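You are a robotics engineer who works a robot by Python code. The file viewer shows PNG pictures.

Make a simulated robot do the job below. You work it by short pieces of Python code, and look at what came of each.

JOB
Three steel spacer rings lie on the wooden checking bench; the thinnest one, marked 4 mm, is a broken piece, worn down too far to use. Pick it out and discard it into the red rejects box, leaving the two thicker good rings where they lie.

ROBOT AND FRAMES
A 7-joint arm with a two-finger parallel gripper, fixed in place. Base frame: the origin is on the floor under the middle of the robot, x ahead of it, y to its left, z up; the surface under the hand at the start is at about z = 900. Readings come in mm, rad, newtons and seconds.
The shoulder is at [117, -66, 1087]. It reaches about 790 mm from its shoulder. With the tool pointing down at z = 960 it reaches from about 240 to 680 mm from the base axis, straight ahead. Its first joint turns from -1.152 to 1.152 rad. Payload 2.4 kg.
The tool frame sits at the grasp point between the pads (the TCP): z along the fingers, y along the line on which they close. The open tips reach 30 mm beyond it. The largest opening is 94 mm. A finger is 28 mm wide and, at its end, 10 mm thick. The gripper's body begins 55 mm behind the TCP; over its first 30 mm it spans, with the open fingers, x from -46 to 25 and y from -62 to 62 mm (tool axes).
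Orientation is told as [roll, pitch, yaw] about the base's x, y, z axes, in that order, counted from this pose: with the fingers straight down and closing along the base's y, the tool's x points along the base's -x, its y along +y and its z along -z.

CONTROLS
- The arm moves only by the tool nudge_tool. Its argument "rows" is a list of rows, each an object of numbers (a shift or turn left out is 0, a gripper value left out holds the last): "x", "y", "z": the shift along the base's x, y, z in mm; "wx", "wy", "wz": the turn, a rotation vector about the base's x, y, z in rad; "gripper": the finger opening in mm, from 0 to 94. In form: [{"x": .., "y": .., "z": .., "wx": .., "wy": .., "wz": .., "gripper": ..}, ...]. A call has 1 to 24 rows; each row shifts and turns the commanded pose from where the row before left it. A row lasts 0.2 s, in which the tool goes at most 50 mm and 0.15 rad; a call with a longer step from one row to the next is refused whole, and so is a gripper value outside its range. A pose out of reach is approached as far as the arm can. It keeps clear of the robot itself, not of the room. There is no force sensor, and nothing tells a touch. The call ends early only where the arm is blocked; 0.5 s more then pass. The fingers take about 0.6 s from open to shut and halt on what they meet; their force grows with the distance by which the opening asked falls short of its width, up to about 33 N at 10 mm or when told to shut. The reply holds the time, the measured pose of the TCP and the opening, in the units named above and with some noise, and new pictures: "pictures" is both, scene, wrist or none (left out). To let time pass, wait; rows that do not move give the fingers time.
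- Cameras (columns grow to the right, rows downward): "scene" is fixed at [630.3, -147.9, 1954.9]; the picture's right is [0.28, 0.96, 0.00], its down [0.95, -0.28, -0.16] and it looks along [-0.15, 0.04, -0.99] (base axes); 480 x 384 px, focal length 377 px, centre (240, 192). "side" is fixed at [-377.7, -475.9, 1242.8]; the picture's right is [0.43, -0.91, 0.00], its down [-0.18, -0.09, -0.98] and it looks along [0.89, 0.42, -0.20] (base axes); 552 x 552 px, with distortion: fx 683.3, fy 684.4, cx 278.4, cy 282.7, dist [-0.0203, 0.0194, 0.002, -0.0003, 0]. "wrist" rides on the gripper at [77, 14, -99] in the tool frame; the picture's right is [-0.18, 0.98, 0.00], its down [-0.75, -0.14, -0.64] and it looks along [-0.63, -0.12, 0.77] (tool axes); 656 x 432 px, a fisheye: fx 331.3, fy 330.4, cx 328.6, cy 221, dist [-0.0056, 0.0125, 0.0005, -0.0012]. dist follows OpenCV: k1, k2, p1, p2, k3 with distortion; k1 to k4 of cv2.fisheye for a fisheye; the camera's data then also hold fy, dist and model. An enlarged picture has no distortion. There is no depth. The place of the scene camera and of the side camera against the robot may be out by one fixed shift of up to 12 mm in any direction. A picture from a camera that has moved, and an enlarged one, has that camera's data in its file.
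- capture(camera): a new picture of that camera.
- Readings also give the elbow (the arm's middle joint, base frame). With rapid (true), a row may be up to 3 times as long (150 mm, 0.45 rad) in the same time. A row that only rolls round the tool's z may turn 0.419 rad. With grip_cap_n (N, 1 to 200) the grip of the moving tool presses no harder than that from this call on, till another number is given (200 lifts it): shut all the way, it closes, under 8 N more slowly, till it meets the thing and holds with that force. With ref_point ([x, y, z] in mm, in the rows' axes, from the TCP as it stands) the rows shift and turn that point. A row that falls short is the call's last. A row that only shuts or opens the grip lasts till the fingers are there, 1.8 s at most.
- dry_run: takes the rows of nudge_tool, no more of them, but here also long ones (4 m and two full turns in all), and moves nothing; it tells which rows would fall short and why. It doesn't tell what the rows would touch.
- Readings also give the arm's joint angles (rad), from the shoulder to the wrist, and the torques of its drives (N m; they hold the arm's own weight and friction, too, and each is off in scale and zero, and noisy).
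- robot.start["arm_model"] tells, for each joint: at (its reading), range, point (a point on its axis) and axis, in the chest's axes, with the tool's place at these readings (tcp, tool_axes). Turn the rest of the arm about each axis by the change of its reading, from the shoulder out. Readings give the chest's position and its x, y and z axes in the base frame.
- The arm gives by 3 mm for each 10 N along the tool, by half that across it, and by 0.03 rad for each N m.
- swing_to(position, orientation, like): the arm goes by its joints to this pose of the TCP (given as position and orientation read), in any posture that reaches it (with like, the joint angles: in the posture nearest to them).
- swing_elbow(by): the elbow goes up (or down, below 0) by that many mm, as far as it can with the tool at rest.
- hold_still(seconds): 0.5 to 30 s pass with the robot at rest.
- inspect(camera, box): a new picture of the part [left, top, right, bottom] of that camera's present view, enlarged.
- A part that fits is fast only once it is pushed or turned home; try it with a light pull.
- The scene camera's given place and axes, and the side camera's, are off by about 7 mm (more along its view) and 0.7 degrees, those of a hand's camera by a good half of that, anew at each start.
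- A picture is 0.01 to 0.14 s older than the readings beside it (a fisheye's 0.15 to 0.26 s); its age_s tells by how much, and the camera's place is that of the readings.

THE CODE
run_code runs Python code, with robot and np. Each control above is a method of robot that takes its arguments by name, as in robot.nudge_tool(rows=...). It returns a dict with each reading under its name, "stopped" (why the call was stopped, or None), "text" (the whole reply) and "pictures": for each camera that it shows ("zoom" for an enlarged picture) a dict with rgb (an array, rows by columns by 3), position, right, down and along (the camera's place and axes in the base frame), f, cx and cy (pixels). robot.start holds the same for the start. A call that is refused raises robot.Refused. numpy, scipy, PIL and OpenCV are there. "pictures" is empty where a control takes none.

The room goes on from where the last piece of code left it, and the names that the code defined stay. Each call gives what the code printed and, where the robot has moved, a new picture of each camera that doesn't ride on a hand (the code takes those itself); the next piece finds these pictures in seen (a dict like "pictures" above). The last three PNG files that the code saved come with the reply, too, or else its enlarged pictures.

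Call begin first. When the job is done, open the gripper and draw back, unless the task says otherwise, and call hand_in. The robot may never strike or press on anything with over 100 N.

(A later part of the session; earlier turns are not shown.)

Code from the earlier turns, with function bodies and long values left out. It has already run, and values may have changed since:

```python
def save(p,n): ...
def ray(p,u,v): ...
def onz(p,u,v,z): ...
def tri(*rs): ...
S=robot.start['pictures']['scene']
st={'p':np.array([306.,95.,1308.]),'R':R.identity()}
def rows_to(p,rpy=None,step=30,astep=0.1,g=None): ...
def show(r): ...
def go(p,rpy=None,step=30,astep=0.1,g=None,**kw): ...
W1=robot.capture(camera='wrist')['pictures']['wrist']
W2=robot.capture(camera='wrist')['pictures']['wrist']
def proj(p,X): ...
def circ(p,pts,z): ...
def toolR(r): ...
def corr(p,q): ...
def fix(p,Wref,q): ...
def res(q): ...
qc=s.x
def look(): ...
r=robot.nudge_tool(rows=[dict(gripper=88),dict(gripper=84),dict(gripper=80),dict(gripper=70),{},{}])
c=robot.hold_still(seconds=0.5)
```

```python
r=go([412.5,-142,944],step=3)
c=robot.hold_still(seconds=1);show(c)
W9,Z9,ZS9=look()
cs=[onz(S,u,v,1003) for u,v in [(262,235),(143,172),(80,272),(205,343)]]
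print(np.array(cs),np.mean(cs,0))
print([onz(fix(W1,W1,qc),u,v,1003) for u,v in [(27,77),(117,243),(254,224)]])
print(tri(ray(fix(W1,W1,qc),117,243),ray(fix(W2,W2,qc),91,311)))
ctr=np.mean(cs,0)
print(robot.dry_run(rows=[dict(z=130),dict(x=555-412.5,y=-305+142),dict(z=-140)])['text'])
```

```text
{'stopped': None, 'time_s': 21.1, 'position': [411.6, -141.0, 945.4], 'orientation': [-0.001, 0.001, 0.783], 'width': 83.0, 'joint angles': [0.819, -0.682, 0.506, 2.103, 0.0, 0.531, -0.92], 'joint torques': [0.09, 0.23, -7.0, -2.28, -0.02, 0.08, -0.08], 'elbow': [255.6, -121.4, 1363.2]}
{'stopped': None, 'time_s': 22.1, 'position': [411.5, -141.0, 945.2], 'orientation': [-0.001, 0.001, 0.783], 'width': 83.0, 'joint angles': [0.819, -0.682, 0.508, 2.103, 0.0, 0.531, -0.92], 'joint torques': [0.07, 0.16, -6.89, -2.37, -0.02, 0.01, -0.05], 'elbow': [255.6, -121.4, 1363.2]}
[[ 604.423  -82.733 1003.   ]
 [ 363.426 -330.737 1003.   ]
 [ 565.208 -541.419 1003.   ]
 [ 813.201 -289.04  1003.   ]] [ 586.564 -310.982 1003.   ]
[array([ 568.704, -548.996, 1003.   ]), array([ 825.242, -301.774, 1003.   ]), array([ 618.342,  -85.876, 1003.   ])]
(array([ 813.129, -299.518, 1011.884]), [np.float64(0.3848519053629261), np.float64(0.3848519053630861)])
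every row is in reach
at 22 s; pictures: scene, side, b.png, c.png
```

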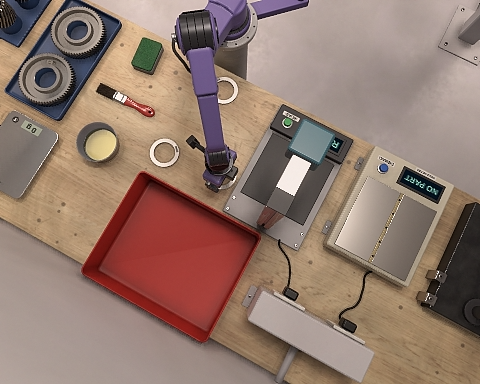

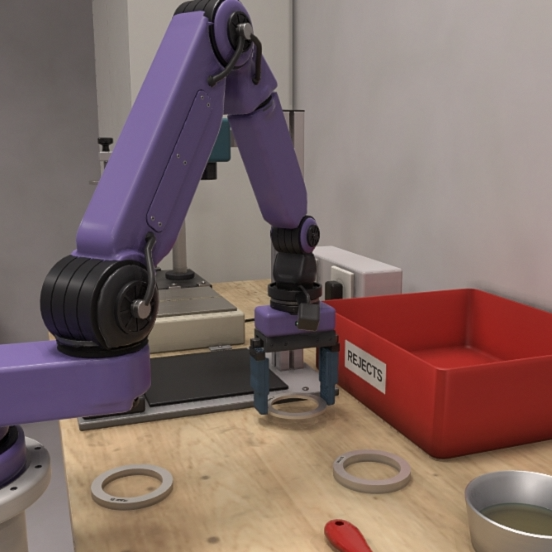

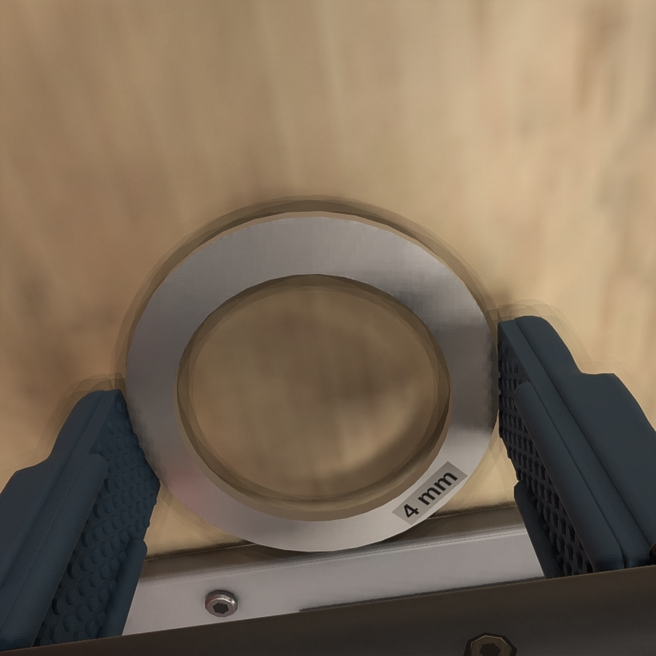

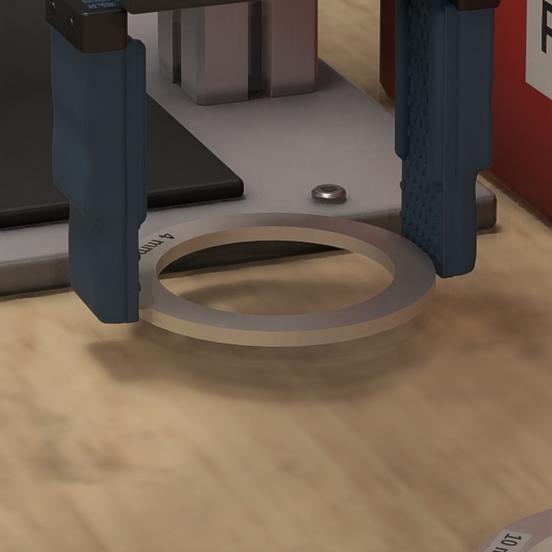

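```python
r=go([412.5,-142,1090],step=12)
assert r['width']>80
r=go([570,-305,1090],step=15)
c=robot.hold_still(seconds=0.7);show(c)
W10=robot.capture(camera='wrist')['pictures']['wrist'];save(W10,'a.png')
```

```text
{'stopped': None, 'time_s': 25.0, 'position': [412.9, -141.9, 1089.6], 'orientation': [-0.001, 0.001, 0.783], 'width': 83.0, 'joint angles': [0.784, -0.635, 0.171, 1.932, 0.0, 1.04, -0.932], 'joint torques': [-0.11, 0.34, -5.59, -3.75, -0.03, -0.03, -0.05], 'elbow': [170.0, -105.1, 1403.2]}
{'stopped': None, 'time_s': 28.6, 'position': [569.3, -306.5, 1089.9], 'orientation': [-0.001, 0.001, 0.783], 'width': 83.0, 'joint angles': [0.686, -0.243, 0.901, 0.74, 0.0, 1.501, -1.227], 'joint torques': [-0.29, 0.62, -10.15, -4.25, -0.13, 0.05, 0.0], 'elbow': [322.4, -188.9, 1281.3]}
{'stopped': None, 'time_s': 29.3, 'position': [569.2, -306.6, 1090.0], 'orientation': [-0.001, 0.001, 0.783], 'width': 83.0, 'joint angles': [0.686, -0.243, 0.899, 0.742, 0.0, 1.501, -1.227], 'joint torques': [0.08, 0.15, -10.68, -4.01, -0.04, 0.01, -0.04], 'elbow': [322.4, -188.9, 1281.3]}
at 29 s; pictures: scene, side, a.png
```

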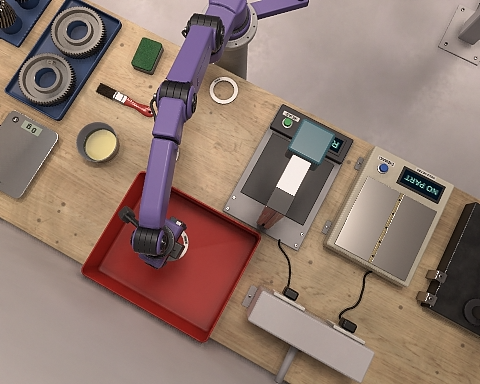

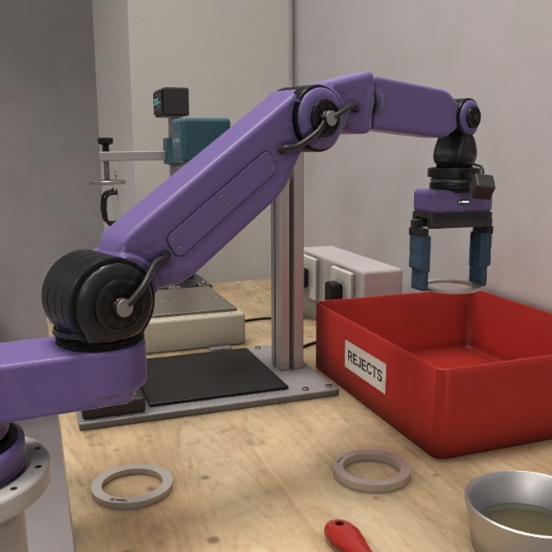

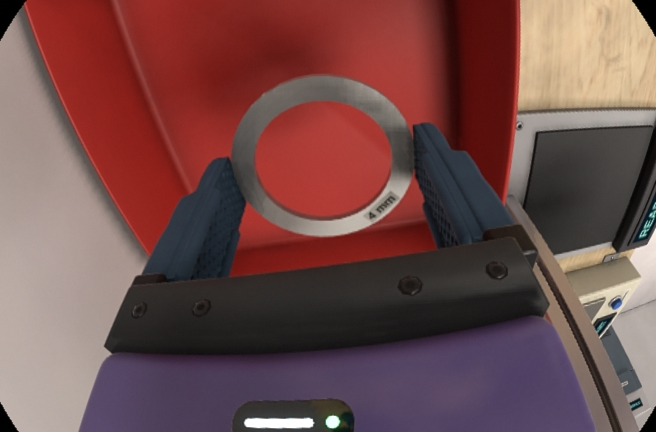

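```python
r=go([572,-308,955],step=12)
c=robot.hold_still(seconds=0.6);show(c)
t0=c['joint torques'][2]
for z in np.arange(952,928,-2.):
    rows,_=rows_to([572,-308,z]); robot.nudge_tool(rows=rows); st['p'][2]=z
    c=robot.hold_still(seconds=0.5);print('  ',z,c['position'],c['width'],c['joint torques'])
    if c['joint torques'][2]>t0+1.0 or c['position'][2]-z>3.5: break
W11=robot.capture(camera='wrist')['pictures']['wrist'];save(W11,'a.png')
```

```text
{'stopped': None, 'time_s': 32.1, 'position': [570.5, -307.5, 956.5], 'orientation': [-0.001, 0.001, 0.783], 'width': 83.0, 'joint angles': [0.768, -0.344, 1.045, 0.955, 0.0, 1.14, -1.208], 'joint torques': [-0.22, 0.3, -10.66, -4.04, -0.02, 0.07, -0.05], 'elbow': [339.0, -202.5, 1243.9]}
{'stopped': None, 'time_s': 32.7, 'position': [570.8, -307.6, 956.6], 'orientation': [-0.001, 0.001, 0.783], 'width': 83.0, 'joint angles': [0.768, -0.344, 1.047, 0.953, 0.0, 1.141, -1.208], 'joint torques': [0.03, 0.17, -10.8, -3.8, -0.03, 0.02, -0.04], 'elbow': [339.0, -202.5, 1243.9]}
   952.0 [571.8, -306.8, 953.7] 83.0 [0.1, 0.16, -11.05, -3.79, -0.03, 0.01, -0.04]
   950.0 [570.9, -307.0, 951.7] 83.0 [0.01, 0.1, -11.0, -3.84, -0.03, 0.01, -0.05]
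   948.0 [571.8, -308.0, 949.4] 83.0 [0.08, 0.2, -11.01, -3.86, -0.04, 0.01, -0.04]
   946.0 [571.1, -307.5, 948.0] 83.0 [0.09, 0.22, -10.9, -3.81, -0.01, 0.0, -0.04]
   944.0 [571.4, -308.0, 946.0] 83.0 [0.15, 0.15, -10.9, -3.8, -0.05, 0.0, -0.04]
   942.0 [571.0, -308.4, 943.8] 83.0 [0.1, 0.1, -10.94, -3.79, -0.02, 0.0, -0.04]
   940.0 [571.3, -307.4, 939.6] 83.0 [0.14, 0.1, -10.84, -3.82, -0.03, 0.01, -0.05]
   938.0 [571.1, -307.9, 940.1] 83.0 [0.08, 0.15, -10.89, -3.82, -0.02, 0.01, -0.04]
   936.0 [571.6, -306.9, 937.3] 83.0 [0.06, 0.11, -10.93, -3.8, -0.03, 0.03, -0.05]
   934.0 [570.6, -306.2, 934.6] 83.0 [0.09, 0.09, -11.01, -3.8, -0.04, 0.03, -0.05]
   932.0 [571.2, -307.2, 933.8] 83.0 [0.09, 0.08, -10.86, -3.75, -0.04, 0.02, -0.05]
   930.0 [571.3, -307.3, 933.8] 83.0 [-0.11, 0.57, -8.8, -3.0, 0.1, -0.1, -0.09]
at 45 s; pictures: scene, side, a.png
```

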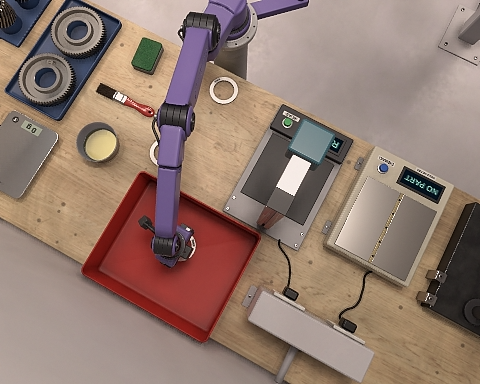

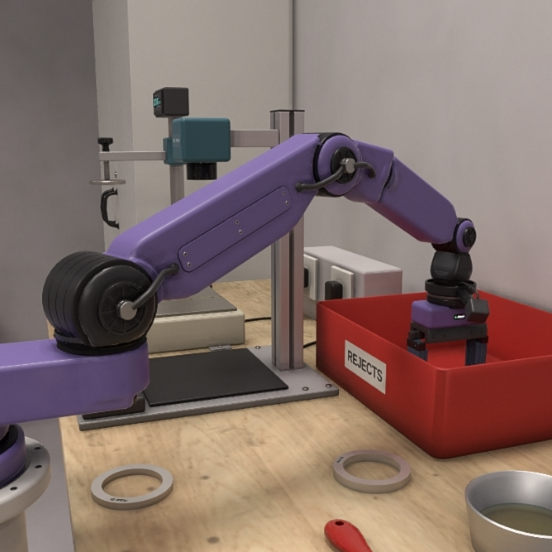

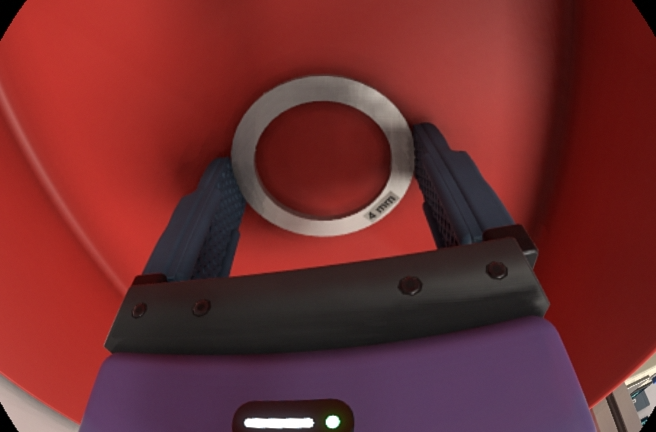

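```python
r=go([572,-308,933.5])
r=robot.nudge_tool(rows=[dict(gripper=86),dict(gripper=94),{},{},{}]);show(r)
c=robot.hold_still(seconds=0.6);show(c)
assert c['width']>92
r=go([572,-308,960],step=5)
r=go([570,-305,1110],step=20)
robot.hold_still(seconds=0.6)
W12=robot.capture(camera='wrist')['pictures']['wrist'];save(W12,'a.png')
```

```text
{'stopped': None, 'time_s': 45.5, 'position': [572.1, -307.7, 934.1], 'orientation': [-0.001, 0.001, 0.783], 'width': 83.0, 'joint angles': [0.764, -0.34, 1.086, 0.962, 0.0, 1.094, -1.208], 'joint torques': [0.07, 0.19, -11.07, -3.51, -0.06, 0.02, -0.04], 'elbow': [343.2, -205.4, 1233.9]}
{'stopped': None, 'time_s': 46.9, 'position': [572.1, -307.7, 934.0], 'orientation': [-0.001, 0.001, 0.783], 'width': 94.0, 'joint angles': [0.764, -0.34, 1.086, 0.962, 0.0, 1.094, -1.208], 'joint torques': [0.0, 0.12, -10.39, -3.58, -0.04, 0.0, -0.05], 'elbow': [343.2, -205.4, 1233.9]}
{'stopped': None, 'time_s': 47.5, 'position': [572.1, -307.7, 934.0], 'orientation': [-0.001, 0.001, 0.783], 'width': 94.0, 'joint angles': [0.764, -0.34, 1.086, 0.962, 0.0, 1.094, -1.208], 'joint torques': [0.04, 0.14, -10.53, -3.59, -0.03, 0.01, -0.04], 'elbow': [343.2, -205.4, 1233.9]}
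{'stopped': None, 'time_s': 49.0, 'position': [572.7, -307.8, 961.4], 'orientation': [-0.001, 0.001, 0.783], 'width': 94.0, 'joint angles': [0.756, -0.328, 1.044, 0.942, 0.0, 1.155, -1.211], 'joint torques': [-0.15, 0.29, -10.31, -3.8, -0.01, 0.07, -0.07], 'elbow': [339.3, -199.9, 1240.8]}
{'stopped': None, 'time_s': 51.1, 'position': [569.4, -305.7, 1112.6], 'orientation': [-0.001, 0.001, 0.783], 'width': 94.0, 'joint angles': [0.661, -0.215, 0.909, 0.637, 0.0, 1.593, -1.23], 'joint torques': [-0.02, -0.2, -10.5, -3.63, -0.06, -0.06, 0.01], 'elbow': [329.6, -189.6, 1278.0]}
at 52 s; pictures: scene, side, a.png
```

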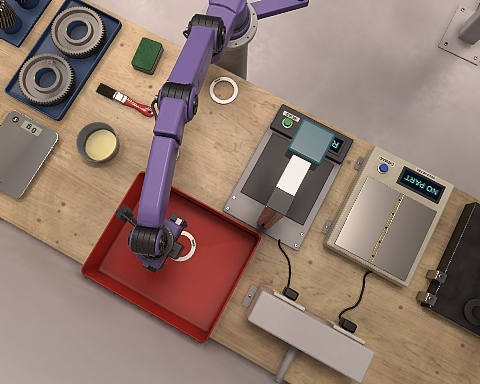

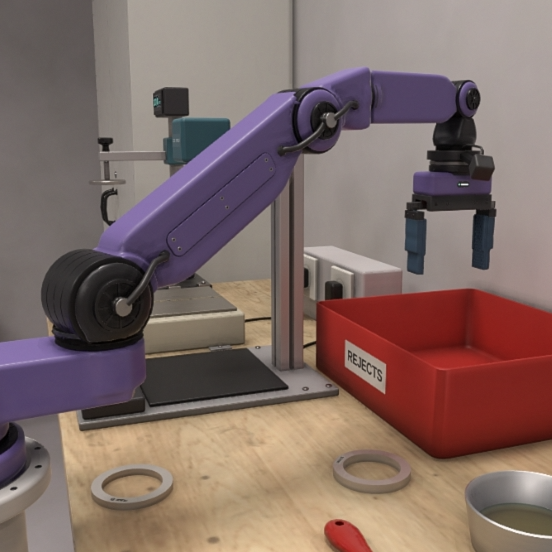

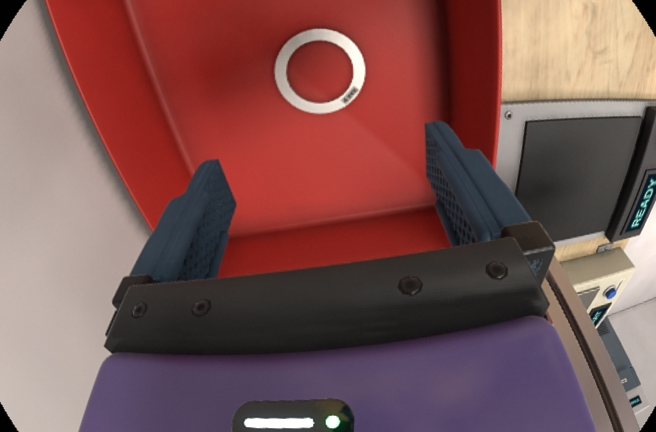

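```python
r=go([380,-175,1200],step=25)
r=go([330,-140,1308],step=25)
robot.hold_still(seconds=1)
Zf=robot.inspect(camera='scene',box=[70,60,290,350])['pictures']['zoom'];save(Zf,'a.png')
save(robot.capture(camera='wrist')['pictures']['wrist'],'b.png')
```

```text
{'stopped': None, 'time_s': 54.1, 'position': [379.3, -171.5, 1203.0], 'orientation': [-0.003, 0.001, 0.783], 'width': 94.0, 'joint angles': [0.829, -0.581, 0.003, 1.702, 0.0, 1.435, -1.033], 'joint torques': [0.24, 0.44, -4.37, -4.16, 0.06, 0.07, -0.09], 'elbow': [117.8, -103.2, 1410.0]}
{'stopped': None, 'time_s': 55.6, 'position': [329.1, -138.2, 1310.4], 'orientation': [-0.001, -0.001, 0.782], 'width': 94.0, 'joint angles': [0.759, -0.569, -0.145, 1.449, 0.0, 1.838, -0.974], 'joint torques': [0.28, 0.07, -3.08, -3.32, 0.01, -0.06, -0.09], 'elbow': [79.6, -88.6, 1412.0]}
at 57 s; pictures: scene, side, a.png, b.png
```

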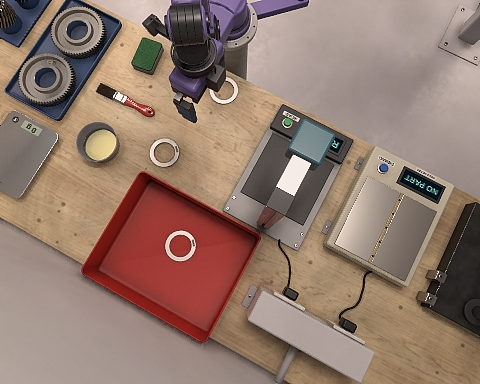

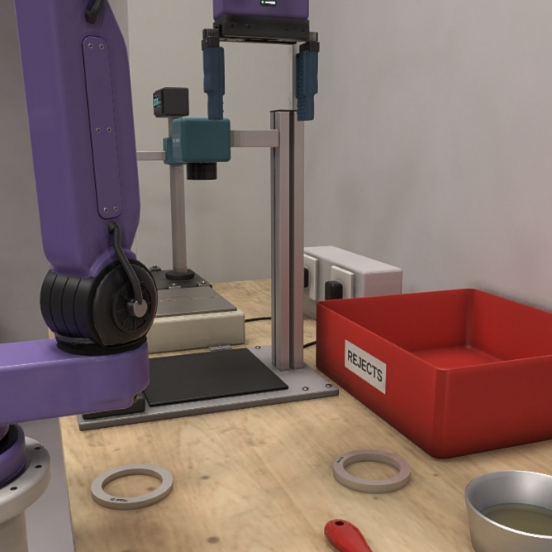

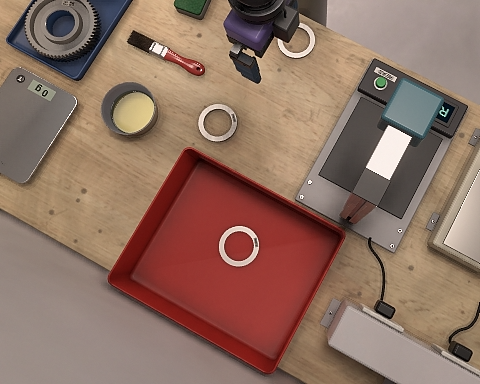

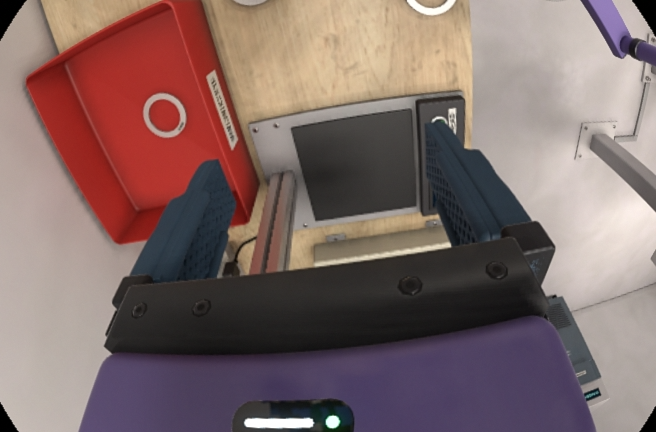

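Request:
hand_in()

```text
Handed in.
```

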